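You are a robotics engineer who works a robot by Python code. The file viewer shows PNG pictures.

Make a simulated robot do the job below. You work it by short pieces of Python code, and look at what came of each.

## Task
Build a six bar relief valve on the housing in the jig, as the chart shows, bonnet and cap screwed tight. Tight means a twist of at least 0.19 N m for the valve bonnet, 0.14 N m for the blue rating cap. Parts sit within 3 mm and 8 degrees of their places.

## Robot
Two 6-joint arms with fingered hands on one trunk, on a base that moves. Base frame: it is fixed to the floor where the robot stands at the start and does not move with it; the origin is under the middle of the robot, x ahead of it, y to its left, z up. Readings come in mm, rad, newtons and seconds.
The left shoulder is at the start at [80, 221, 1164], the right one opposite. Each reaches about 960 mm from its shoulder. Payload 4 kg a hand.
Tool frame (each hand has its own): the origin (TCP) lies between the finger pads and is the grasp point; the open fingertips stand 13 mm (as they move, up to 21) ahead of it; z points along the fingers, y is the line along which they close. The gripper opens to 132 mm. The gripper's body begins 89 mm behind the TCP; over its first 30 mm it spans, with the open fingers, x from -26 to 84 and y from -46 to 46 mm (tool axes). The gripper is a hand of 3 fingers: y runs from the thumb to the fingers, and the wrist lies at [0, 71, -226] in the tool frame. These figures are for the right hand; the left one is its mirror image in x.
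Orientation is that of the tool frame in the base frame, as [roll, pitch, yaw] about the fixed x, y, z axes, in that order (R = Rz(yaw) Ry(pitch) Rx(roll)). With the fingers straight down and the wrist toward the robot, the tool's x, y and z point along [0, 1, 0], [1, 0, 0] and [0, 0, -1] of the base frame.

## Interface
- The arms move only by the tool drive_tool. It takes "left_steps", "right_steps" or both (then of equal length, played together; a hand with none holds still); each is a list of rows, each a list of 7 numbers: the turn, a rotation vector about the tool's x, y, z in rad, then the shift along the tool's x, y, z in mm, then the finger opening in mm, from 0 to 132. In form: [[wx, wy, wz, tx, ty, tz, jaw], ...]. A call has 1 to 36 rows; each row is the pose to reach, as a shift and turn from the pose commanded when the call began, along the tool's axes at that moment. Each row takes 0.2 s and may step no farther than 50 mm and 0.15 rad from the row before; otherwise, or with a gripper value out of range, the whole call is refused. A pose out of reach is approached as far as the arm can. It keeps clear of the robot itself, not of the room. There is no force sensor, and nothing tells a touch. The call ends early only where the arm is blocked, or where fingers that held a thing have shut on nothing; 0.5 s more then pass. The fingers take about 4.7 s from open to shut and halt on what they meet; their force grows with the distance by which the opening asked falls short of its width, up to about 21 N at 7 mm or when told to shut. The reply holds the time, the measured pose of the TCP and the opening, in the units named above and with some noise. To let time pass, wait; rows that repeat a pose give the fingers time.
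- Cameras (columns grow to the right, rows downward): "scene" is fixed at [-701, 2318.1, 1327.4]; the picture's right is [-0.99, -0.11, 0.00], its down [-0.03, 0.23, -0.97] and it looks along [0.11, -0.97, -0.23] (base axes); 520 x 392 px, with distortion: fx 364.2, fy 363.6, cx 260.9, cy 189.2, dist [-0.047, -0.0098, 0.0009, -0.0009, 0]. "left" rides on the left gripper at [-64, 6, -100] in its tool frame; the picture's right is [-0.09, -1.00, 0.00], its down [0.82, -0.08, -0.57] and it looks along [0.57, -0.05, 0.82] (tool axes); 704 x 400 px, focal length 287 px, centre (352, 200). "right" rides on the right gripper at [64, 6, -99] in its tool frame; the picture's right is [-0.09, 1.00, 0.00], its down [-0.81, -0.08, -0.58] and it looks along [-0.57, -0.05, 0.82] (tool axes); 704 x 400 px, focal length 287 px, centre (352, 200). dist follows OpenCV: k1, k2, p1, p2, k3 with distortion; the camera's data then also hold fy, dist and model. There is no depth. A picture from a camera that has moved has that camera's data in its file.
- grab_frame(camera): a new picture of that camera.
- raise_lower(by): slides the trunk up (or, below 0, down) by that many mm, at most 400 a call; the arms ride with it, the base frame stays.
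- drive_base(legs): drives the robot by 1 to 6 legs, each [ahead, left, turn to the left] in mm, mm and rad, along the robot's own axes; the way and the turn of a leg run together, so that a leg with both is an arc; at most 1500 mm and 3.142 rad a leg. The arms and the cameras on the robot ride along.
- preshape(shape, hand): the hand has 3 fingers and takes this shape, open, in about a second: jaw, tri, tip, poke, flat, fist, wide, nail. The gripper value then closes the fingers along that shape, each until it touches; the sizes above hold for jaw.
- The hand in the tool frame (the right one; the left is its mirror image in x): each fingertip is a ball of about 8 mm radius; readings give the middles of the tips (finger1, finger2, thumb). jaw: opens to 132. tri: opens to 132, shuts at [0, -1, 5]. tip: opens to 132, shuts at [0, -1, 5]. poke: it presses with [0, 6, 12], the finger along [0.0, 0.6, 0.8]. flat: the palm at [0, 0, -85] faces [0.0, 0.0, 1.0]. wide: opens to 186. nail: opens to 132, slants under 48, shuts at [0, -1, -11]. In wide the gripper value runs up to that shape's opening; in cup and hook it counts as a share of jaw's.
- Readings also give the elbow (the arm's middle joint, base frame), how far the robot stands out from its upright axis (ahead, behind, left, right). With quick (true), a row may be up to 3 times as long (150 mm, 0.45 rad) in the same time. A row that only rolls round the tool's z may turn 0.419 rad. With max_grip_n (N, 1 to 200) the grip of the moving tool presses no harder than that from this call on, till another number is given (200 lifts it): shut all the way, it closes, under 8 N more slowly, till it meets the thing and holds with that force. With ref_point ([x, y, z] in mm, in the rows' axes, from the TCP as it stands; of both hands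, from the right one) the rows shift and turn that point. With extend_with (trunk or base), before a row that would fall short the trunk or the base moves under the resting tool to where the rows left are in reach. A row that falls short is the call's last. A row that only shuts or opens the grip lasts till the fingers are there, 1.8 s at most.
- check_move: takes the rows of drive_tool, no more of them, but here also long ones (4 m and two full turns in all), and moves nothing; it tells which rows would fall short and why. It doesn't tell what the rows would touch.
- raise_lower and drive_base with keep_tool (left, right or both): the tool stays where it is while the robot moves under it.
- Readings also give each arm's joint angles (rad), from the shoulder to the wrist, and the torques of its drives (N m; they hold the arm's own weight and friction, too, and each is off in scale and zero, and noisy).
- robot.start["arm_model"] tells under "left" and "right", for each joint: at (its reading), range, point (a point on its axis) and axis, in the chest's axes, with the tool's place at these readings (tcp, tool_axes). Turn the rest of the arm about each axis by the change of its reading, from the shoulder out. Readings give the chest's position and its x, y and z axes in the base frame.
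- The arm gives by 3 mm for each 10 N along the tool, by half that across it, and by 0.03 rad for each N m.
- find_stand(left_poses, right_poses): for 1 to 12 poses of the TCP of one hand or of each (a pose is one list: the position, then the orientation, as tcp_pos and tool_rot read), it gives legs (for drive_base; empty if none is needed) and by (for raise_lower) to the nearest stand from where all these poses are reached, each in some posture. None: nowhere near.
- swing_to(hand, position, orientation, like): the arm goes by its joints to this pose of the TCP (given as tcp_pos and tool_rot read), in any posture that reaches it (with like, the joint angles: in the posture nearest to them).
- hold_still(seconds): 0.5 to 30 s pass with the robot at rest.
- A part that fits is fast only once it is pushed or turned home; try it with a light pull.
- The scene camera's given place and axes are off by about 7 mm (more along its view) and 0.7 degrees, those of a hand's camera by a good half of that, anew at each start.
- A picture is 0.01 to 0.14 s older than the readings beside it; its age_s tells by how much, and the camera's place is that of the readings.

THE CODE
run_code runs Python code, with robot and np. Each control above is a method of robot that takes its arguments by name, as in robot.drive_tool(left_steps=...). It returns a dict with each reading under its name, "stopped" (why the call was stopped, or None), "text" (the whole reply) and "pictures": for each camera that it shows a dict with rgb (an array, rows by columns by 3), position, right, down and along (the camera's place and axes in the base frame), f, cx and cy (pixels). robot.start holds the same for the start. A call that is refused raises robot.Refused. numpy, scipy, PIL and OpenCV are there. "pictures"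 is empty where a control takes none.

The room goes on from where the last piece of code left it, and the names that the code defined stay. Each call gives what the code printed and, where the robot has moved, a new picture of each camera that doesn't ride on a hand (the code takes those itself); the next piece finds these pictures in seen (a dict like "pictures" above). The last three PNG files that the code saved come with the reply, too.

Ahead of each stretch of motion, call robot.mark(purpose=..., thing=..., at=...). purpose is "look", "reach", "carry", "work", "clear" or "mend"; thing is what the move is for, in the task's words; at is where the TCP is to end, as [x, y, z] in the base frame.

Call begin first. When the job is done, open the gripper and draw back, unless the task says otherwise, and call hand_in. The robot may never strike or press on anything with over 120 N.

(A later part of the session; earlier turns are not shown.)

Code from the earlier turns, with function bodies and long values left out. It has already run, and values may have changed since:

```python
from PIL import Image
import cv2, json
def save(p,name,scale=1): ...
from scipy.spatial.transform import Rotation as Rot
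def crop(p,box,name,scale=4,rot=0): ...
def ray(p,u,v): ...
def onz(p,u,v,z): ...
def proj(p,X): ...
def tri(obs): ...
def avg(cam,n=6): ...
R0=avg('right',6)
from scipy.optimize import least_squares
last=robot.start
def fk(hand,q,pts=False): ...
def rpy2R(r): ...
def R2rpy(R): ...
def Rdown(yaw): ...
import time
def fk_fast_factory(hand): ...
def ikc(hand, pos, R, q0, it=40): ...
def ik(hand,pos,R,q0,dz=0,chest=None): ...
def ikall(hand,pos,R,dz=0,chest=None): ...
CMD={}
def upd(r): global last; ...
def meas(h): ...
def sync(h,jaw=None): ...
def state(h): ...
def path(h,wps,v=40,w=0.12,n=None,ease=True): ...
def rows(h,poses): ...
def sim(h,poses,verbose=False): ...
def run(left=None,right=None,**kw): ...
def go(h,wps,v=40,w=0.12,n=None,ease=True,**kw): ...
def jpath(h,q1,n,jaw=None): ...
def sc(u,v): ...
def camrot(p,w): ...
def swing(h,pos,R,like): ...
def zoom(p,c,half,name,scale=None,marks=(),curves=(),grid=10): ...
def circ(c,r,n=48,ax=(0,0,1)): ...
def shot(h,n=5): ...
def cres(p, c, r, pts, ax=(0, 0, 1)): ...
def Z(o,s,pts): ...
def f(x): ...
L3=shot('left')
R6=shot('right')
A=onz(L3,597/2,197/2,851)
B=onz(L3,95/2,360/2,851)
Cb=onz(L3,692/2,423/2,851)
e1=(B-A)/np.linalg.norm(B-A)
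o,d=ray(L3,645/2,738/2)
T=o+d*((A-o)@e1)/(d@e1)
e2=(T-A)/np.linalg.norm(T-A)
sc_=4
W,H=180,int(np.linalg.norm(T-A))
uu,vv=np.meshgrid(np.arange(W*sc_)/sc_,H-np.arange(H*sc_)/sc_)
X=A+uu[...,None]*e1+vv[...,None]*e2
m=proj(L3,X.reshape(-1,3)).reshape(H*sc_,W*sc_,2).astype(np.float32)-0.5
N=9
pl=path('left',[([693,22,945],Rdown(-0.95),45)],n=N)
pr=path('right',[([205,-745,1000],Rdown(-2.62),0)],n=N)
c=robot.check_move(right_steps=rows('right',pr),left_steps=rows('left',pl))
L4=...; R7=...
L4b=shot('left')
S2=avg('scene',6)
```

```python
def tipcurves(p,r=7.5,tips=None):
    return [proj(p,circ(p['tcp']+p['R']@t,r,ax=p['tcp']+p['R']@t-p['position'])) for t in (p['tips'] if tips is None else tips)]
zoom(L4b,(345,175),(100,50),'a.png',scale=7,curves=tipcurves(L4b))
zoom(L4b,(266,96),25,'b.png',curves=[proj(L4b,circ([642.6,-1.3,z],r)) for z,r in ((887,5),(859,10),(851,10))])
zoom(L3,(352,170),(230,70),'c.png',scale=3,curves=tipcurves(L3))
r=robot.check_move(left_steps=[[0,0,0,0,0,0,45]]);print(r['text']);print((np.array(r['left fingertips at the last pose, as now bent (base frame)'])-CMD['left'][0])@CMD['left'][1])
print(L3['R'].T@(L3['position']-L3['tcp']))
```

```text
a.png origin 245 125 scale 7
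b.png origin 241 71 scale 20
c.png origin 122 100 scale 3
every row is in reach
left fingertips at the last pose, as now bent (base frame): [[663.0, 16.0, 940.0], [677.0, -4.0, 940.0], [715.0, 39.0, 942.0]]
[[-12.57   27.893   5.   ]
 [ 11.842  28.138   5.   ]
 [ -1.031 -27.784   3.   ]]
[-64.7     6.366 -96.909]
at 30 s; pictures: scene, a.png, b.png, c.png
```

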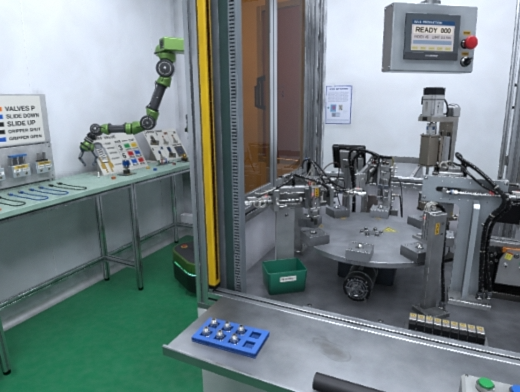

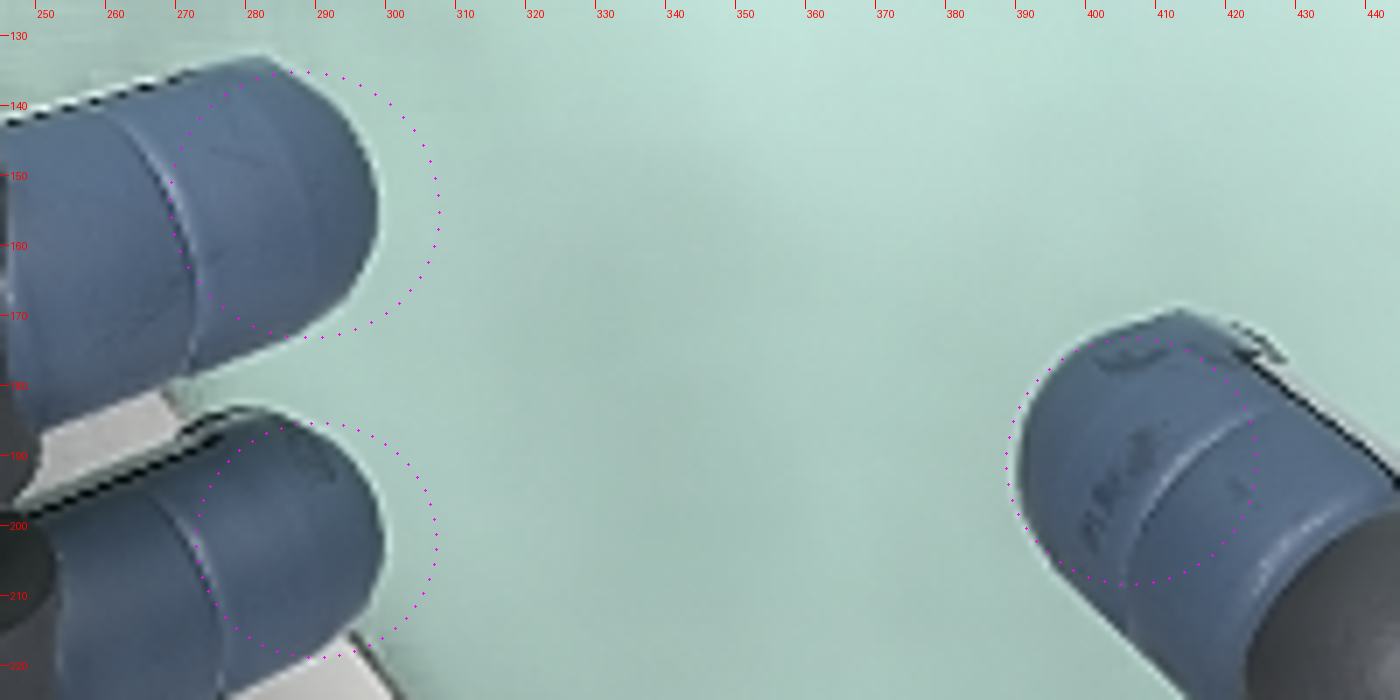

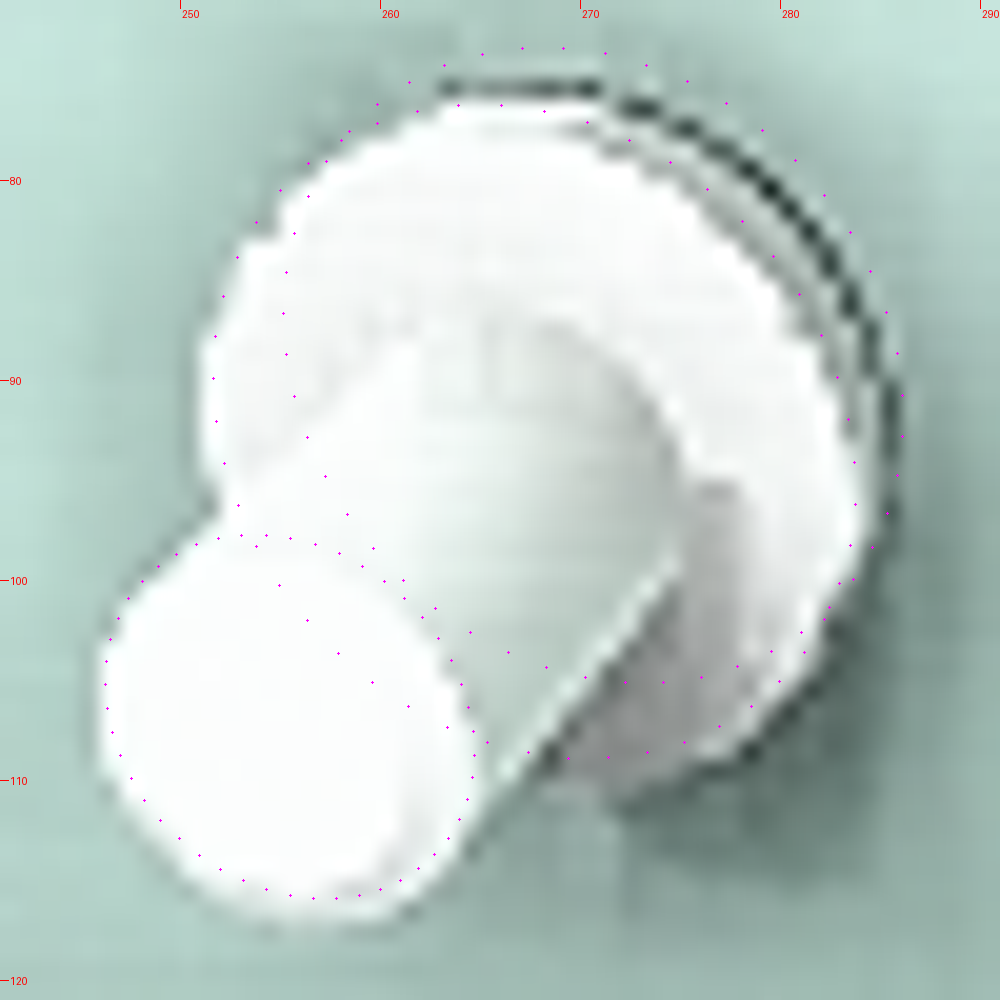

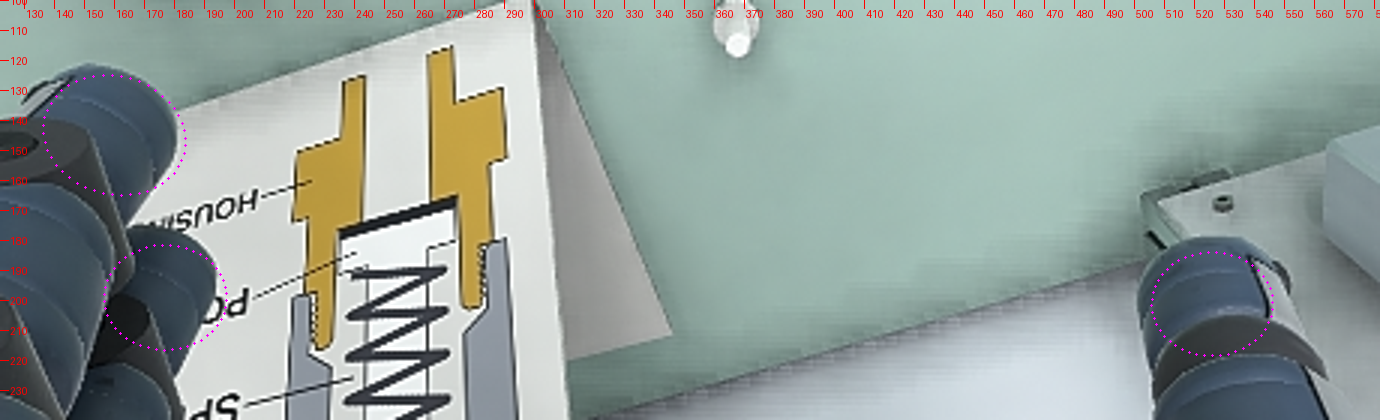

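```python
print('tray',[onz(R7,u/2,v/2,885).round() for u,v in [(285,170),(485,35)]])
def Rx(a): return Rot.from_rotvec([a,0,0]).as_matrix()
def Ry(a): return Rot.from_rotvec([0,a,0]).as_matrix()
def Rz(a): return Rot.from_rotvec([0,0,a]).as_matrix()
Rp=Rdown(-0.95)@Rx(-0.05)
N=7
pl=path('left',[([655,-1.5,922],Rp,28),([647.3,-5.9,904],Rp,24),([647.3,-5.9,885.5],Rp,24)],n=N)
pr=path('right',[([135,-790,920],Rdown(-2.62),0)],n=N)
print(sim('right',pr),sim('left',pl));print([p[0].round(1) for p in pl])
c=robot.check_move(right_steps=rows('right',pr),left_steps=rows('left',pl));print(c['text'])
chk=shot('left',1);d=np.abs(chk['rgb'][70:120,240:290].astype(int)-L4b['rgb'][70:120,240:290]).mean();print('diff',d)
if 'every row is in reach' in c['text'] and d<6:
    robot.mark(purpose='reach',thing='poppet',at=[647.3,-5.9,885.5])
    run(left=pl,right=pr);time.sleep(1.0)
    L5=shot('left');save(L5,'a.png',2);print(L5['tips'])
    zoom(L5,(345,165),(70,60),'c.png',scale=8,curves=tipcurves(L5))
    R8=shot('right');save(R8,'b.png',2)
```

```text
tray [array([ 253., -888.,  885.]), array([ 183., -832.,  885.])]
(np.float64(0.1), array([-0.02,  0.05,  0.  ,  1.5 , -0.17, -0.87, -2.88])) (np.float64(0.3), array([ 1.11,  0.18,  0.  ,  1.25, -0.31, -0.84, -2.62]))
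[array([687.4,  18.5, 941.6]), array([676.2,  11.6, 934.8]), array([665. ,   4.7, 928.1]), array([654.4,  -1.8, 920.6]), array([648.7,  -5.1, 907.3]), array([647.3,  -5.9, 892.9]), array([647.3,  -5.9, 885.5])]
every row is in reach
left fingertips at the last pose, as now bent (base frame): [[617.0, -12.0, 882.0], [631.0, -32.0, 882.0], [670.0, 11.0, 881.0]]
right fingertips at the last pose, as now bent (base frame): [[114.0, -778.0, 915.0], [135.0, -767.0, 915.0], [146.0, -809.0, 917.0]]
diff 1.0772
left tcp [648.9, -5.3, 884.6] rot [3.092, 0.001, -0.948] w 24.5 q [1.112, 0.182, 0.0, 1.246, -0.305, -0.836, -2.625] t 31.6 stopped None
  err [ 1.6  0.6 -0.9] [0.001 0.    0.002]
right tcp [134.4, -790.5, 919.4] rot [3.139, -0.005, -2.62] w 29.0 q [-0.019, 0.049, 0.0, 1.506, -0.169, -0.876, -2.878] t 31.6 stopped None
  err [-0.6 -0.5 -0.6] [-0.     0.006 -0.   ]
[[-12.9  19.3   4.9]
 [ 12.6  18.7   4.5]
 [  0.3 -21.1   4. ]]
c.png origin 275 105 scale 8
at 32 s; pictures: scene, a.png, c.png, b.png
```

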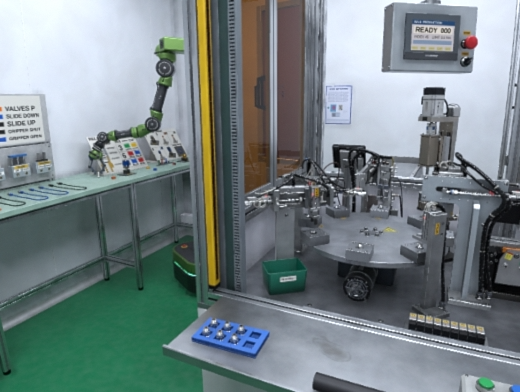

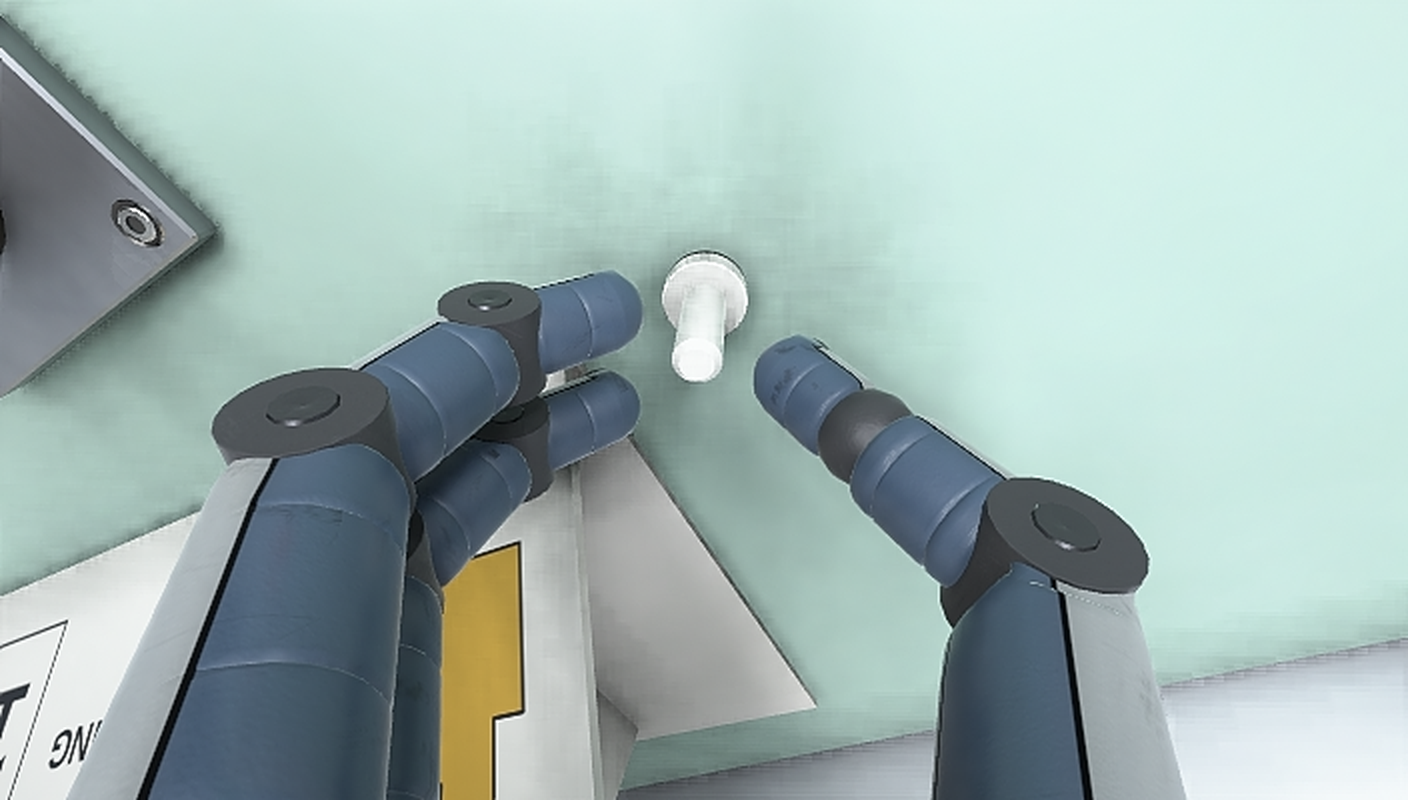

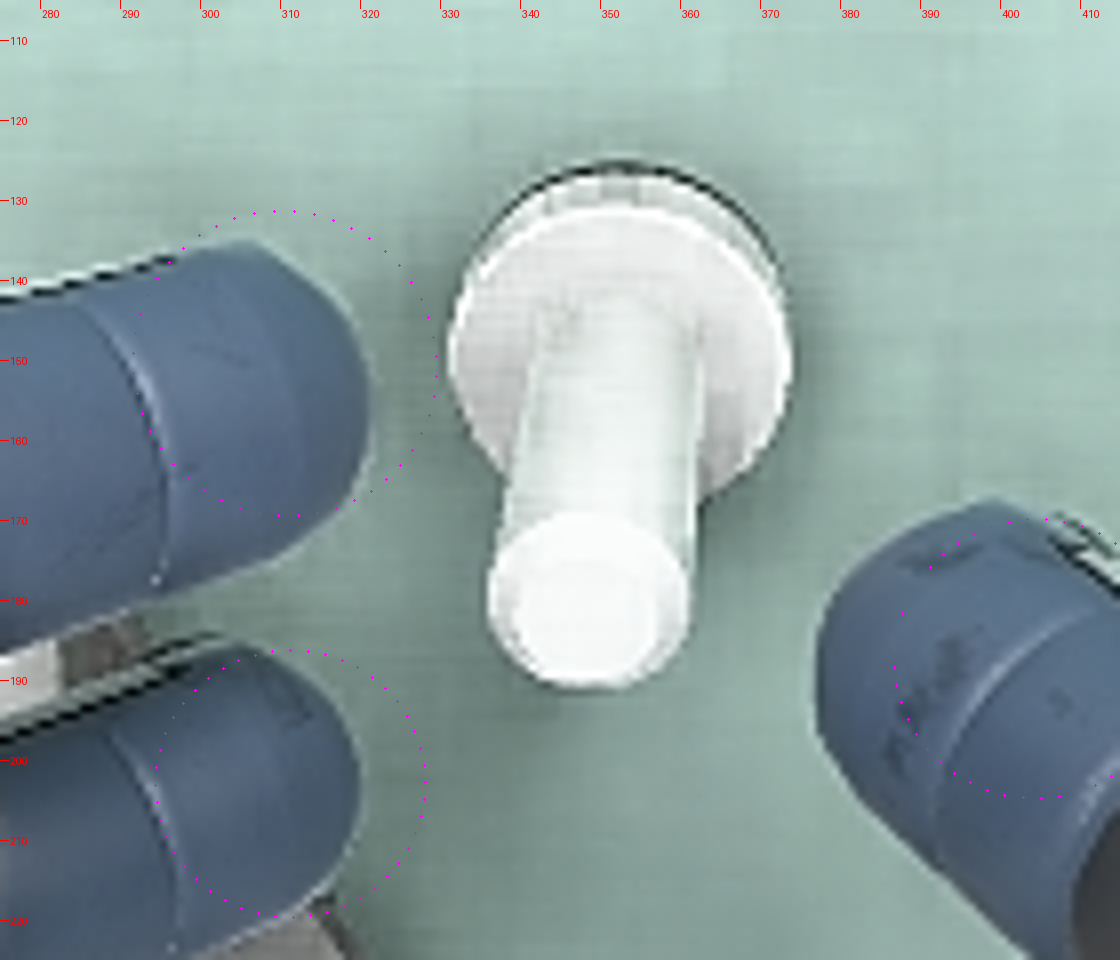

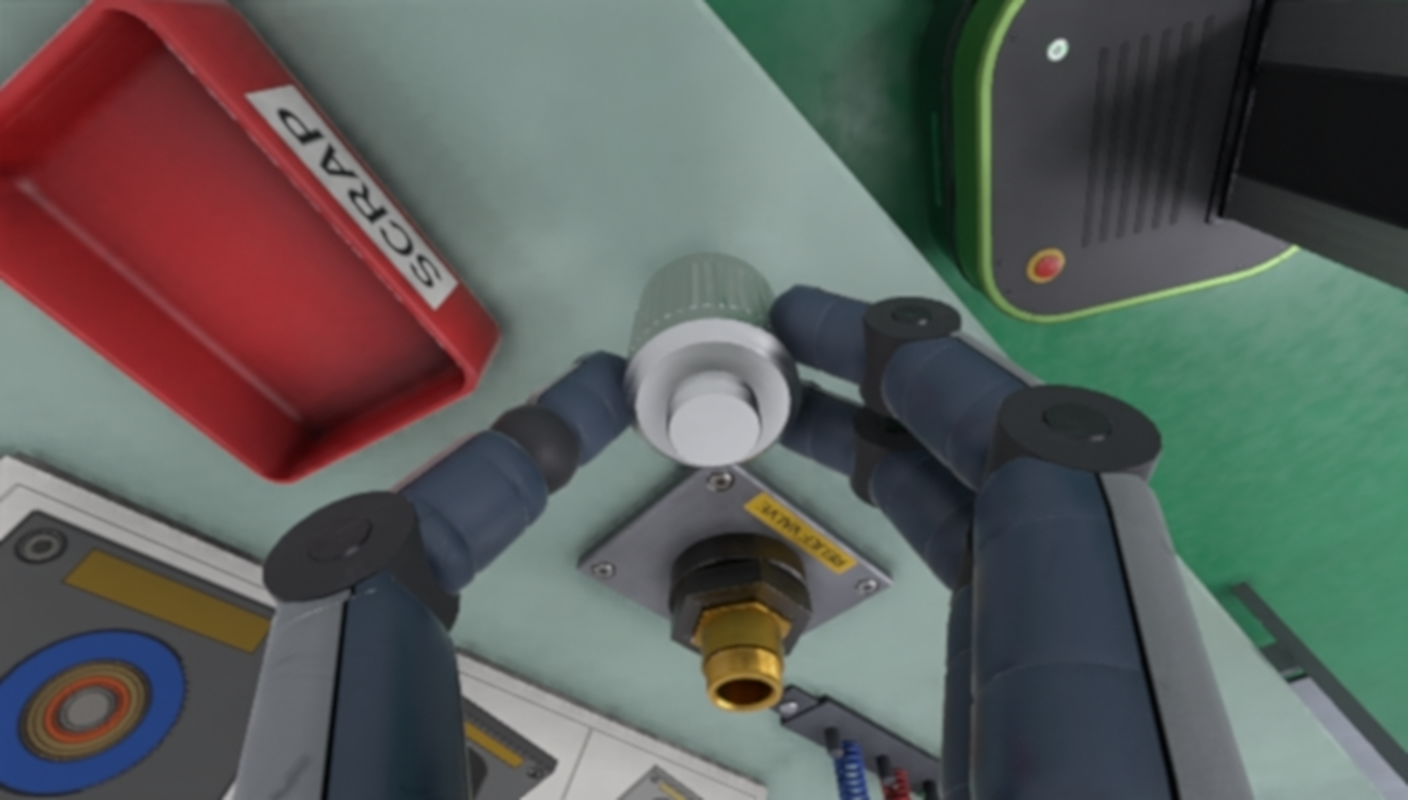

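```python
def hold(h,jaw=None,n=1): return [(CMD[h][0],CMD[h][1],CMD[h][2] if jaw is None else jaw)]*n
robot.mark(purpose='reach',thing='poppet',at=[647.3,-5.9,885.5])
run(left=hold('left',0),max_grip_n=6);time.sleep(0.8)
L6=shot('left');print(L6['tips']);zoom(L6,(345,165),(70,60),'c.png',scale=8)
```

```text
left tcp [648.5, -5.4, 884.4] rot [3.092, 0.001, -0.948] w 1.0 q [1.112, 0.182, 0.0, 1.246, -0.305, -0.836, -2.625] t 33.2 stopped None
  err [ 1.2  0.5 -1.1] [0.001 0.    0.002]
[[-11.8  11.    6. ]
 [ 12.5   6.2   4.3]
 [ -0.4  -9.1   3. ]]
c.png origin 275 105 scale 8
at 33 s; pictures: scene, c.png
```

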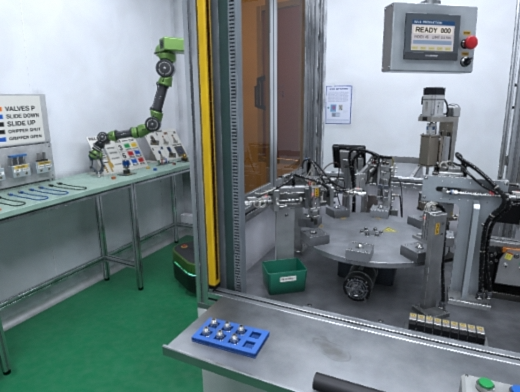

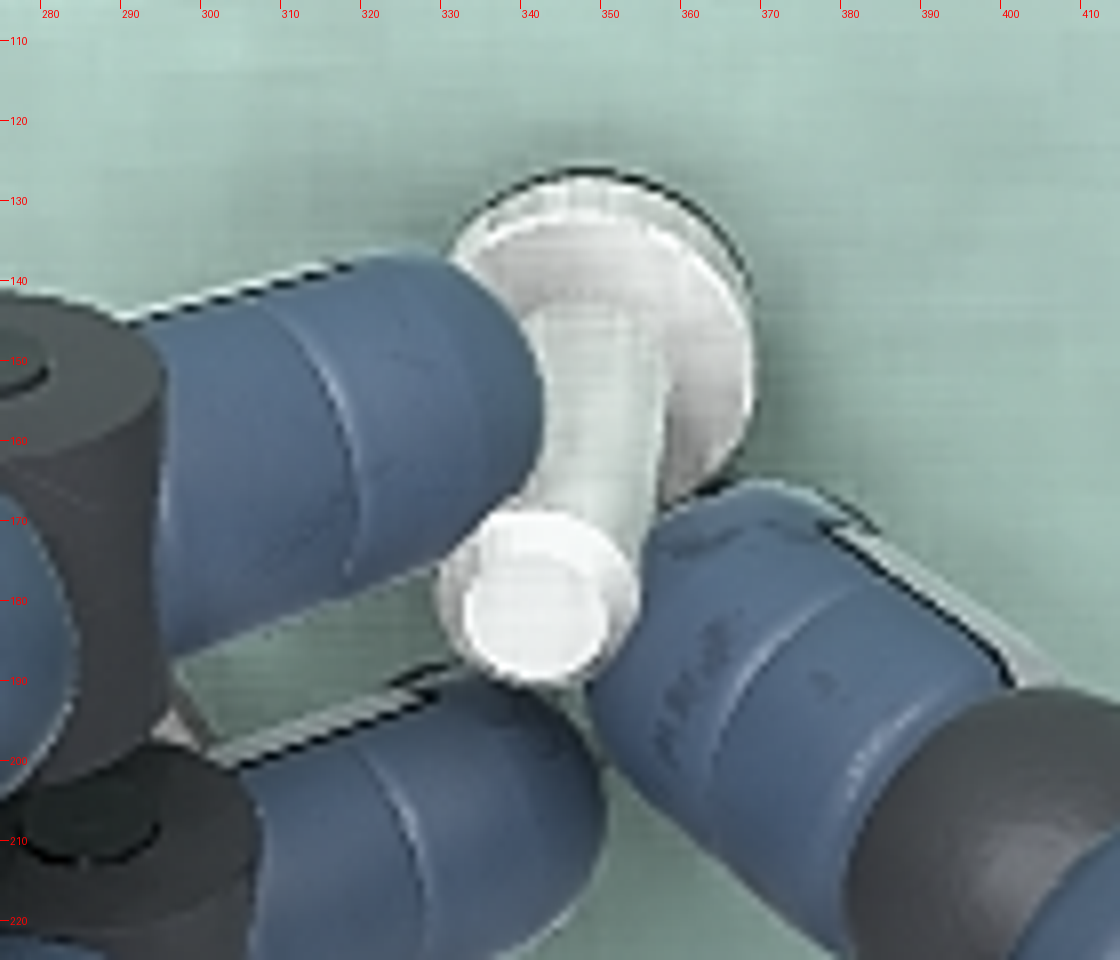

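```python
robot.mark(purpose='carry',thing='poppet',at=[260,-718,955])
go('left',[([647.3,-5.9,900],None,0),([635,-8,945],None,0)],v=20)
L7=shot('left');print(L7['tips']);zoom(L7,(345,165),(70,60),'c.png',scale=8)
zoom(R8,(370,320),(45,45),'b.png')
print(tri([(R7,690/2,205/2),(R8,720/2,481/2)]),tri([(R7,583/2,319/2),(R8,602/2,570/2)]),tri([(R7,763/2,502/2),(R8,790/2,708/2)]))
for z in (854,857): print((onz(R8,301,285,z)+onz(R8,434,293,z))/2)
for z in (905,910,915,920): print(onz(R8,372,345,z))
```

```text
left tcp [636.4, -7.4, 944.9] rot [3.092, 0.001, -0.948] w 0.8 q [1.114, 0.119, 0.0, 1.503, -0.264, -1.021, -2.697] t 34.7 stopped None
  err [ 1.4  0.6 -0.1] [0.001 0.    0.002]
[[-11.8  11.    6. ]
 [ 11.5   3.5   3.9]
 [ -0.1  -7.8   3.8]]
c.png origin 275 105 scale 8
b.png origin 325 275 scale 11
(array([ 211.505, -749.948,  860.277]), [array([-0.,  0.]), array([-0.,  0.])]) (array([ 279.25 , -773.915,  860.332]), [array([-0.,  0.]), array([0., 0.])]) (array([ 348.656, -642.622,  859.903]), [array([ 0.6, -0. ]), array([-0.7,  0. ])])
[ 267.408 -714.588  854.   ]
[ 264.009 -716.454  857.   ]
[ 268.136 -714.112  905.   ]
[ 259.952 -718.608  910.   ]
[ 251.768 -723.104  915.   ]
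[ 243.583 -727.599  920.   ]
at 35 s; pictures: scene, c.png, b.png
```

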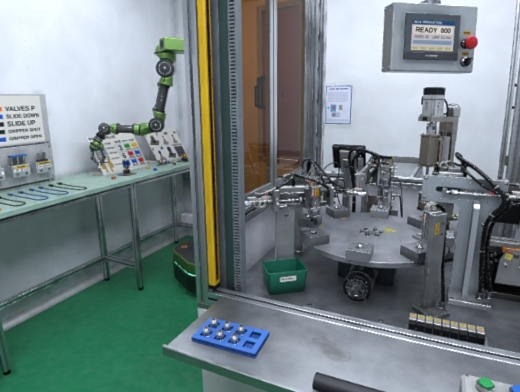

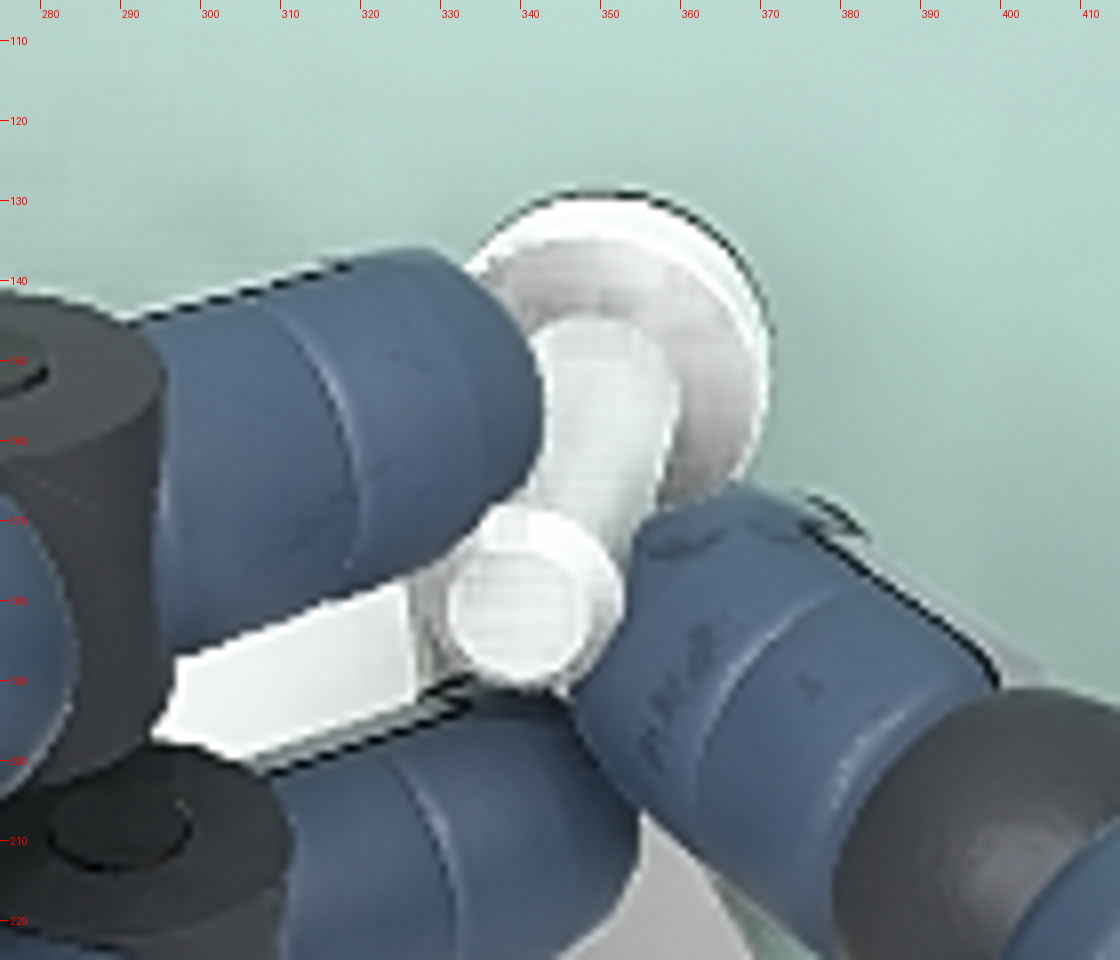

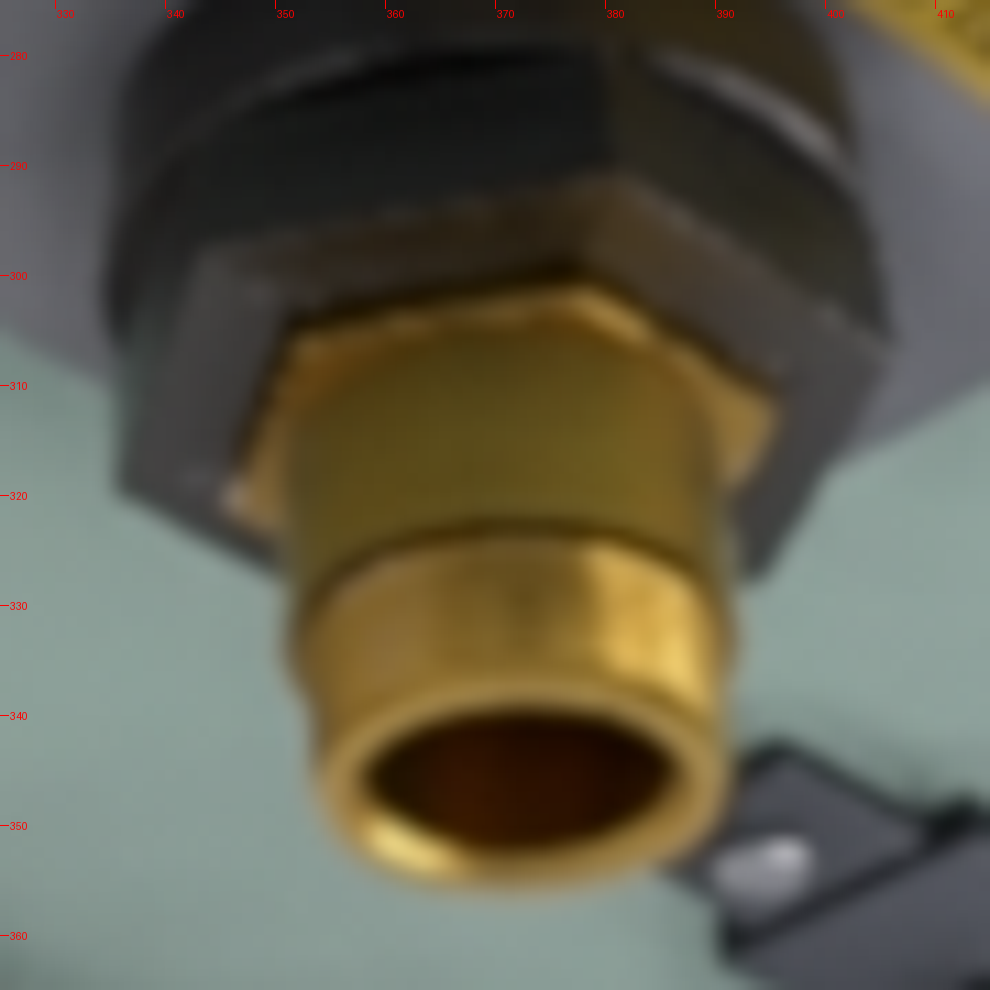

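```python
def shoulder(h): return fk(h,last[h+'_joint angles'],True)[2][1]
def natyaw(h,p):
    s=shoulder(h);return np.arctan2(p[1]-s[1],p[0]-s[0])-np.pi/2
pts=[[600,-25,1000],[540,-90,1035],[470,-220,1035],[420,-380,1020],[340,-570,995],[254.5,-720.8,967]]
wps=[(p,Rdown(natyaw('left',p)+0.28)@Rx(-0.05),0) for p in pts]
print(shoulder('left'),natyaw('left',pts[-1])+0.28)
pl=path('left',wps,v=40,w=0.11);print(len(pl),sim('left',pl))
c=robot.check_move(left_steps=rows('left',pl));print(c['text'])
if 'every row is in reach' in c['text']:
    robot.mark(purpose='carry',thing='poppet',at=[254.5,-720.8,925])
    run(left=pl);time.sleep(0.5)
    L8=shot('left');print(L8['tips']);zoom(L8,(345,135),(70,70),'a.png',scale=8)
    R9=shot('right');zoom(R9,(370,340),(90,60),'b.png',scale=6);save(L8,'c.png',2)
```

```text
[ 172.01  -143.509 1564.194] -2.7196615348801414
23 (np.float64(0.0), array([-0.59,  0.41,  0.  ,  1.15, -0.23, -0.95, -2.76]))
every row is in reach
left fingertips at the last pose, as now bent (base frame): [[261.0, -705.0, 961.0], [242.0, -721.0, 964.0], [258.0, -727.0, 962.0]]
left tcp [255.1, -720.2, 969.2] rot [3.095, 0.004, -2.72] w 0.0 q [-0.595, 0.393, 0.0, 1.192, -0.232, -0.967, -2.758] t 40.6 stopped None
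  err [0.6 0.6 2.2] [-0.001 -0.005 -0.   ]
[[-11.7  10.6   5. ]
 [ 11.5   3.5   3.9]
 [ -0.4  -8.4   3.9]]
a.png origin 275 65 scale 8
b.png origin 280 280 scale 6
at 41 s; pictures: scene, a.png, b.png, c.png
```

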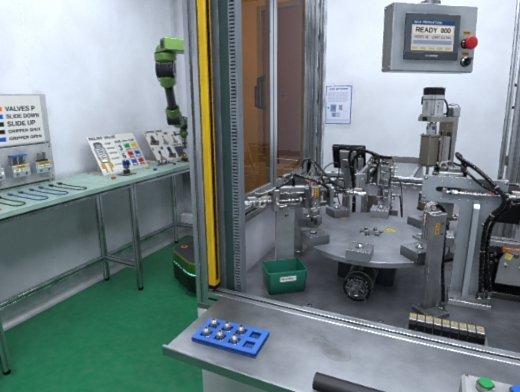

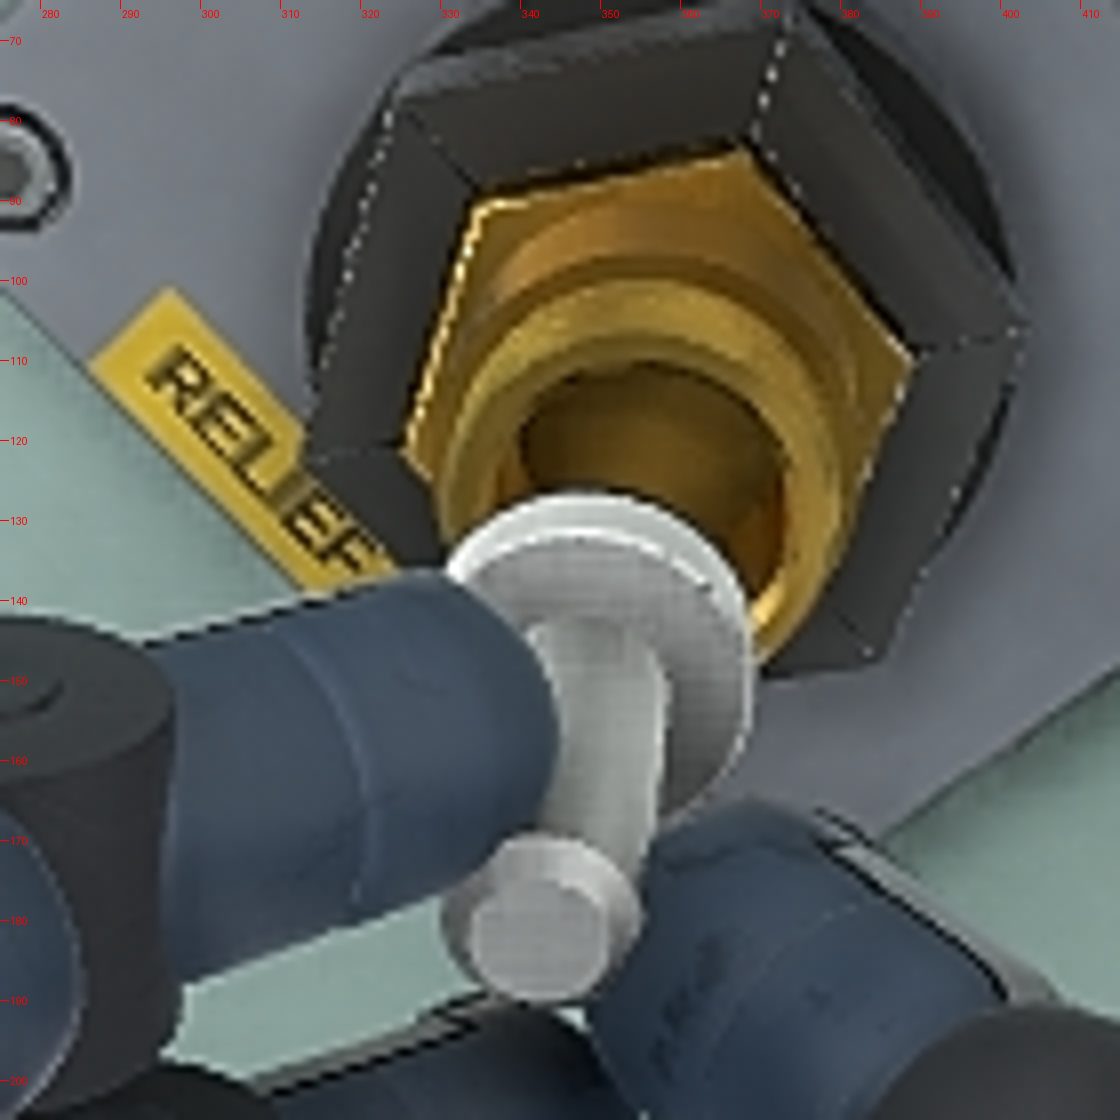

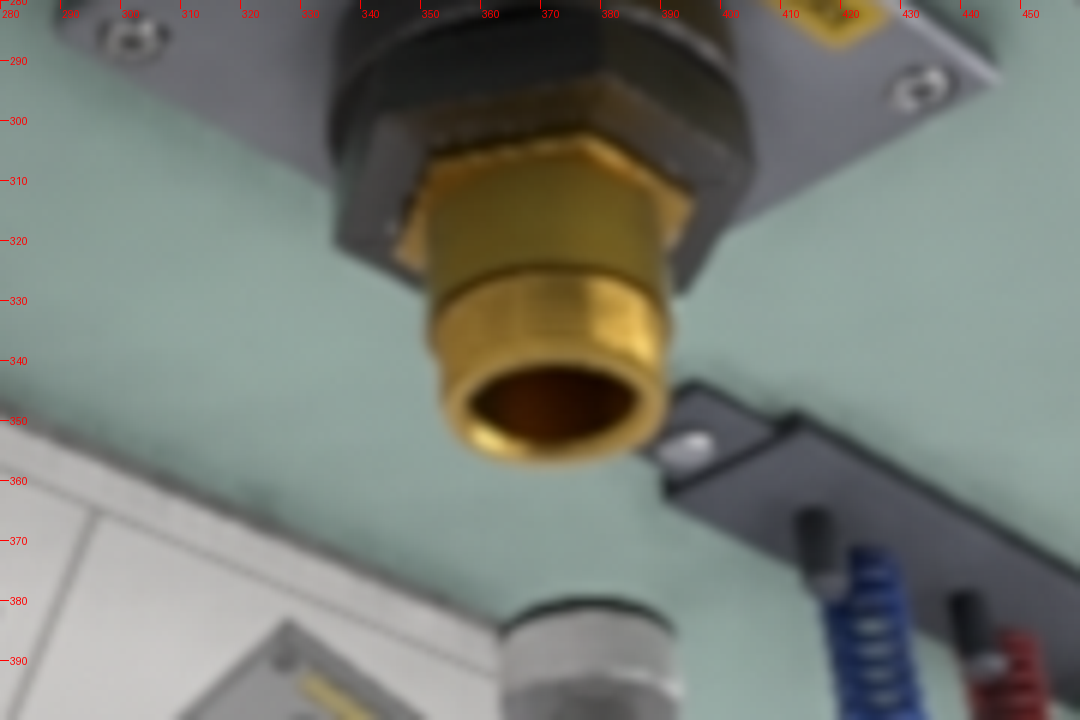

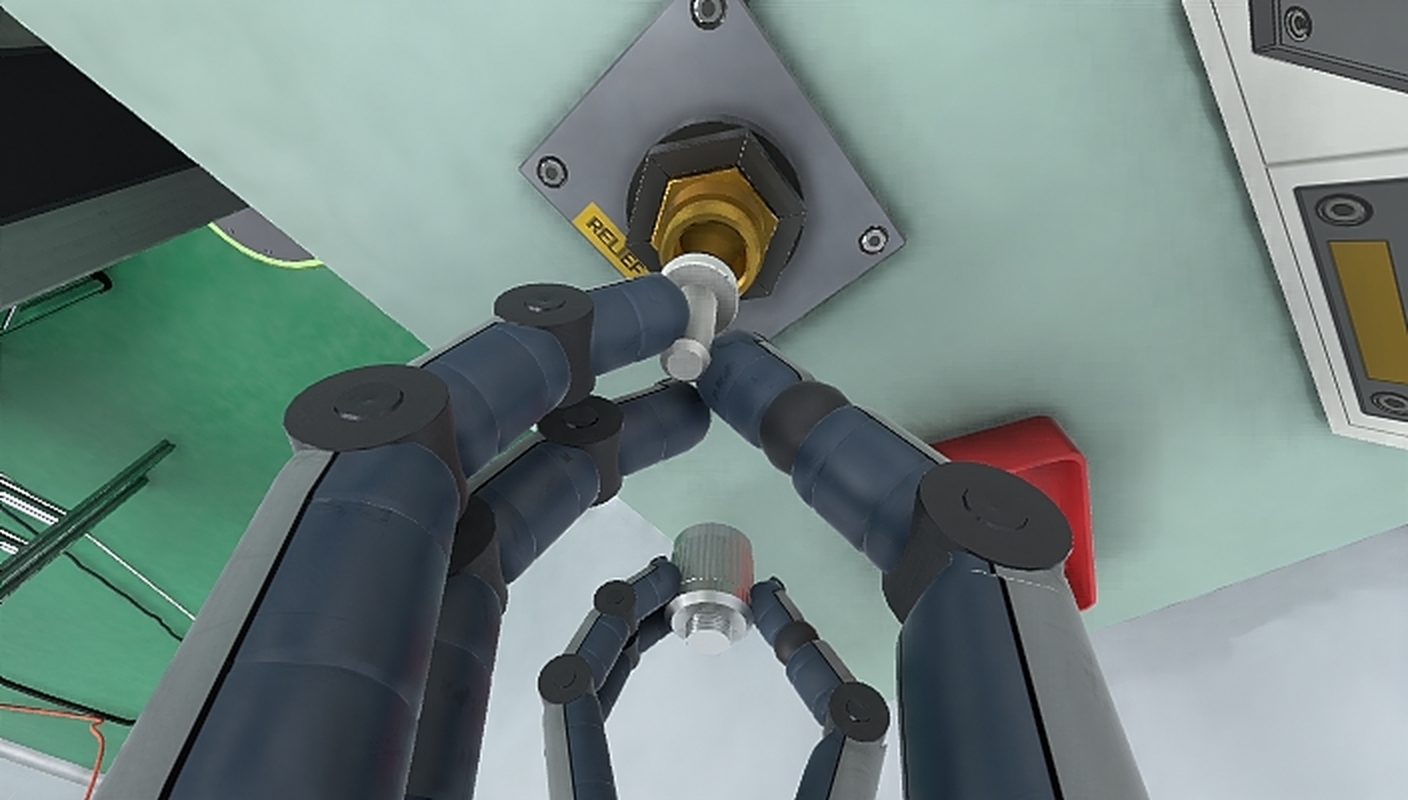

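```python
def camadj(p,x):
    q=camrot(p,x[3:6]);q['position']=p['position']+x[:3];return q
def sres(p,c,ax,r,pts):
    # silhouette of a cylinder: distance ray-axis minus r, in px
    out=[];ax=np.array(ax,float)/np.linalg.norm(ax)
    for u,v in pts:
        o,d=ray(p,u,v);n=np.cross(d,ax);n/=np.linalg.norm(n)
        out.append((abs((np.array(c)-o)@n)-r)*p['f']/((np.array(c)-o)@p['along']))
    return np.array(out)
H=np.array([260,-718.5,910.])
oL,oR=(275,65),(280,280)
def screws(x):
    c=H+[x[0],x[1],x[2]];return [c+x[3]*np.array([np.cos(x[4]+k*np.pi/2),np.sin(x[4]+k*np.pi/2),0]) for k in range(4)]
zoom(R9,(360,243),12,'b.png',scale=20)
def f(x):
    l=camadj(L8,x[0:6]);r=camadj(R9,x[6:12]);S=screws(x[12:17]);rb,rs=x[17:19]
    c=H+x[19:22];ax=np.array([x[22],x[23],1]);ax/=np.linalg.norm(ax);rd=x[24];hh=x[25]
    res=[x[0:3]/2.5,x[3:6]/.008,x[6:9]/2.5,x[9:12]/.008,x[12:14]/0.4,[(rb-10.55)/.15,(rs-16)/.3,(rd-10)/.1,(hh-36)/.4]]
    o=[proj(l,S[0])-[354,4.5],proj(l,S[1])-[275.9,86],proj(l,S[3])-[437,120.3],
       proj(r,S[3])-Z(oR,6,(133,37)),proj(r,S[1])-Z(oR,6,(921,88)),(proj(r,S[2])-[360.3,241.7])/2,
       cres(l,H-[0,0,.6],rb,Z(oL,8,[(640,362),(497,490),(787,510),(745,410),(540,397),(770,585)])),
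       cres(l,H-[0,0,10],rs,Z(oL,8,[(650,255),(848,470),(440,480)]))/2,
       cres(r,H-[0,0,.6],rb,Z(oR,6,[(467,405),(642,398),(553,441)])),
       sres(r,H,[0,0,1],rs,Z(oR,6,[(427,300),(670,300)])),
       cres(l,c+8*ax,rd,Z(oL,8,[(590,535),(753,680),(700,580),(720,775),(490,562)]),ax),
       cres(l,c+2*ax,rd,Z(oL,8,[(590,492),(490,523),(690,527)]),ax),
       cres(l,c+(hh-2)*ax,5,Z(oL,8,[(541,836),(441,920),(642,915)]),ax),
       proj(l,c+hh*ax)-Z(oL,8,(539,939)),
       cres(r,c+2*ax,rd,Z(oR,6,[(590,609),(530,620),(650,618)]),ax),
       sres(r,c,ax,rd,Z(oR,6,[(501,645),(501,680),(678,645),(682,690)]))]
    return np.concatenate([np.concatenate(res),np.concatenate(o)/0.4])
x0=np.r_[np.zeros(12),0,0,-52,51,0.45,10.5,16,0,0,27,0,0,10,36]
def lsq(f,x0,h=1e-4):
    def jac(x):
        f0=f(x);return np.array([(f(x+h*e)-f0)/h for e in np.eye(len(x))]).T
    s=least_squares(f,x0,jac=jac,x_scale='jac',max_nfev=30);s.sd=np.sqrt(np.diag(np.linalg.pinv(s.jac.T@s.jac)));return s
s=lsq(f,x0);XJ=s.x.copy()
print('L',s.x[:6],'R',s.x[6:12]);print('plate',s.x[12:19]);print('poppet',s.x[19:],s.sd[19:]);print(s.fun.round(1))
```

```text
b.png origin 348 231 scale 20
L [ 0.514 -1.118  0.766 -0.008 -0.015 -0.009] R [ 1.207 -2.58   3.693  0.005  0.016  0.004]
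plate [ -0.214   1.72  -51.418  58.394   0.392  10.692  15.666]
poppet [ 0.53   2.596 25.269 -0.027  0.015  9.91  35.889] [0.264 0.189 0.358 0.012 0.007 0.076 0.379]
[  0.2  -0.4   0.3  -0.9  -1.9  -1.1   0.5  -1.    1.5   0.7   2.1   0.5  -0.5   4.3   0.9  -1.1  -0.9  -0.3  27.9   1.6  -9.7  16.8  -8.1 -17.9   2.9   7.8
   2.1  -8.7  18.3  -0.6   0.8  -3.9   1.3   0.8  -0.5   2.3  -0.1   0.3  -1.8  -1.4   2.7  -0.6  -2.5   2.4  -0.5   1.6   0.6  -0.6  -2.1   0.6  -0.5   1.
  -0.9   0.5  -0.2   0.1   1.2  -0.4   0.6  -0.5  -2.1  -1.2   0.9  -0.1]
at 41 s; pictures: b.png
```

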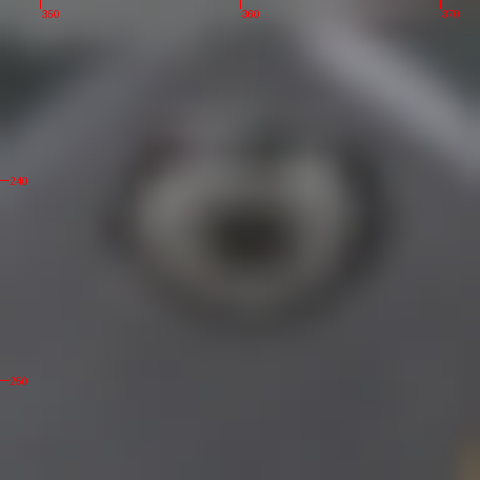

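```python
def screws2(x,da):
    c=H+[x[0],x[1],x[2]];return [c+x[3]*np.array([np.cos(x[4]+k*np.pi/2+da*(k%2)),np.sin(x[4]+k*np.pi/2+da*(k%2)),0]) for k in range(4)]
f_old=f
def f2(x):
    global screws
    screws=lambda y:screws2(y,x[26])
    return f_old(x)
s=lsq(f2,np.r_[x0,0]);XJ=s.x.copy()
print('L',s.x[:6],'R',s.x[6:12]);print('plate',s.x[12:19]);print('poppet',s.x[19:],s.sd[19:]);print(s.fun.round(1))
SCR=screws2(XJ[12:17],XJ[26])
L8c=camadj(L8,XJ[:6]);R9c=camadj(R9,XJ[6:12])
c=H+XJ[19:22];ax=np.array([XJ[22],XJ[23],1]);ax/=np.linalg.norm(ax)
def housing_curves(p): return [proj(p,circ(H-[0,0,z],r)) for z,r in ((.6,10.55),(1,14),(10,15.8))]
def poppet_curves(p,c,ax): return [proj(p,circ(c+z*ax,r,ax=ax)) for z,r in ((0,9.5),(2,10),(8,10),(34,5),(36,3.5))]
zoom(L8,(345,135),(70,70),'a.png',scale=8,curves=housing_curves(L8c)+poppet_curves(L8c,c,ax))
zoom(R9,(370,350),(50,50),'b.png',scale=10,curves=housing_curves(R9c)+poppet_curves(R9c,c,ax))
print('poppet in tool',L8['R'].T@(c-L8c['position'])+[-64.5,4.7,-99],L8['R'].T@ax)
```

```text
L [ 2.354 -1.381  0.913  0.001 -0.001  0.001] R [-1.248 -1.772  1.178  0.001 -0.    -0.002]
plate [  0.135  -0.134 -50.524  58.787   0.57   10.637  15.677]
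poppet [ 0.574  2.551 24.944 -0.025  0.011  9.894 35.895 -0.247] [0.266 0.188 0.353 0.012 0.007 0.076 0.379 0.005]
[ 0.9 -0.6  0.4  0.1 -0.1  0.1 -0.5 -0.7  0.5  0.1 -0.  -0.2  0.3 -0.3  0.6 -1.1 -1.1 -0.3 -0.1 -0.3  0.4  0.2 -0.7  0.1 -0.5 -0.1  0.4 -0.1  0.1  0.5  0.6
 -1.  -0.8 -0.9  1.   0.9 -0.4 -1.1 -0.1  0.9  0.6 -0.4  0.2 -0.2 -0.5  0.8  0.  -0.8 -1.5  0.5  0.3  0.2 -0.7  0.8  0.2 -0.1  1.  -0.2  0.5 -0.4 -1.  -0.2
  0.2 -0.5]
a.png origin 275 65 scale 8
b.png origin 320 300 scale 10
poppet in tool [-5.189  0.592 33.485] [ 0.015  0.067 -0.998]
at 41 s; pictures: a.png, b.png
```

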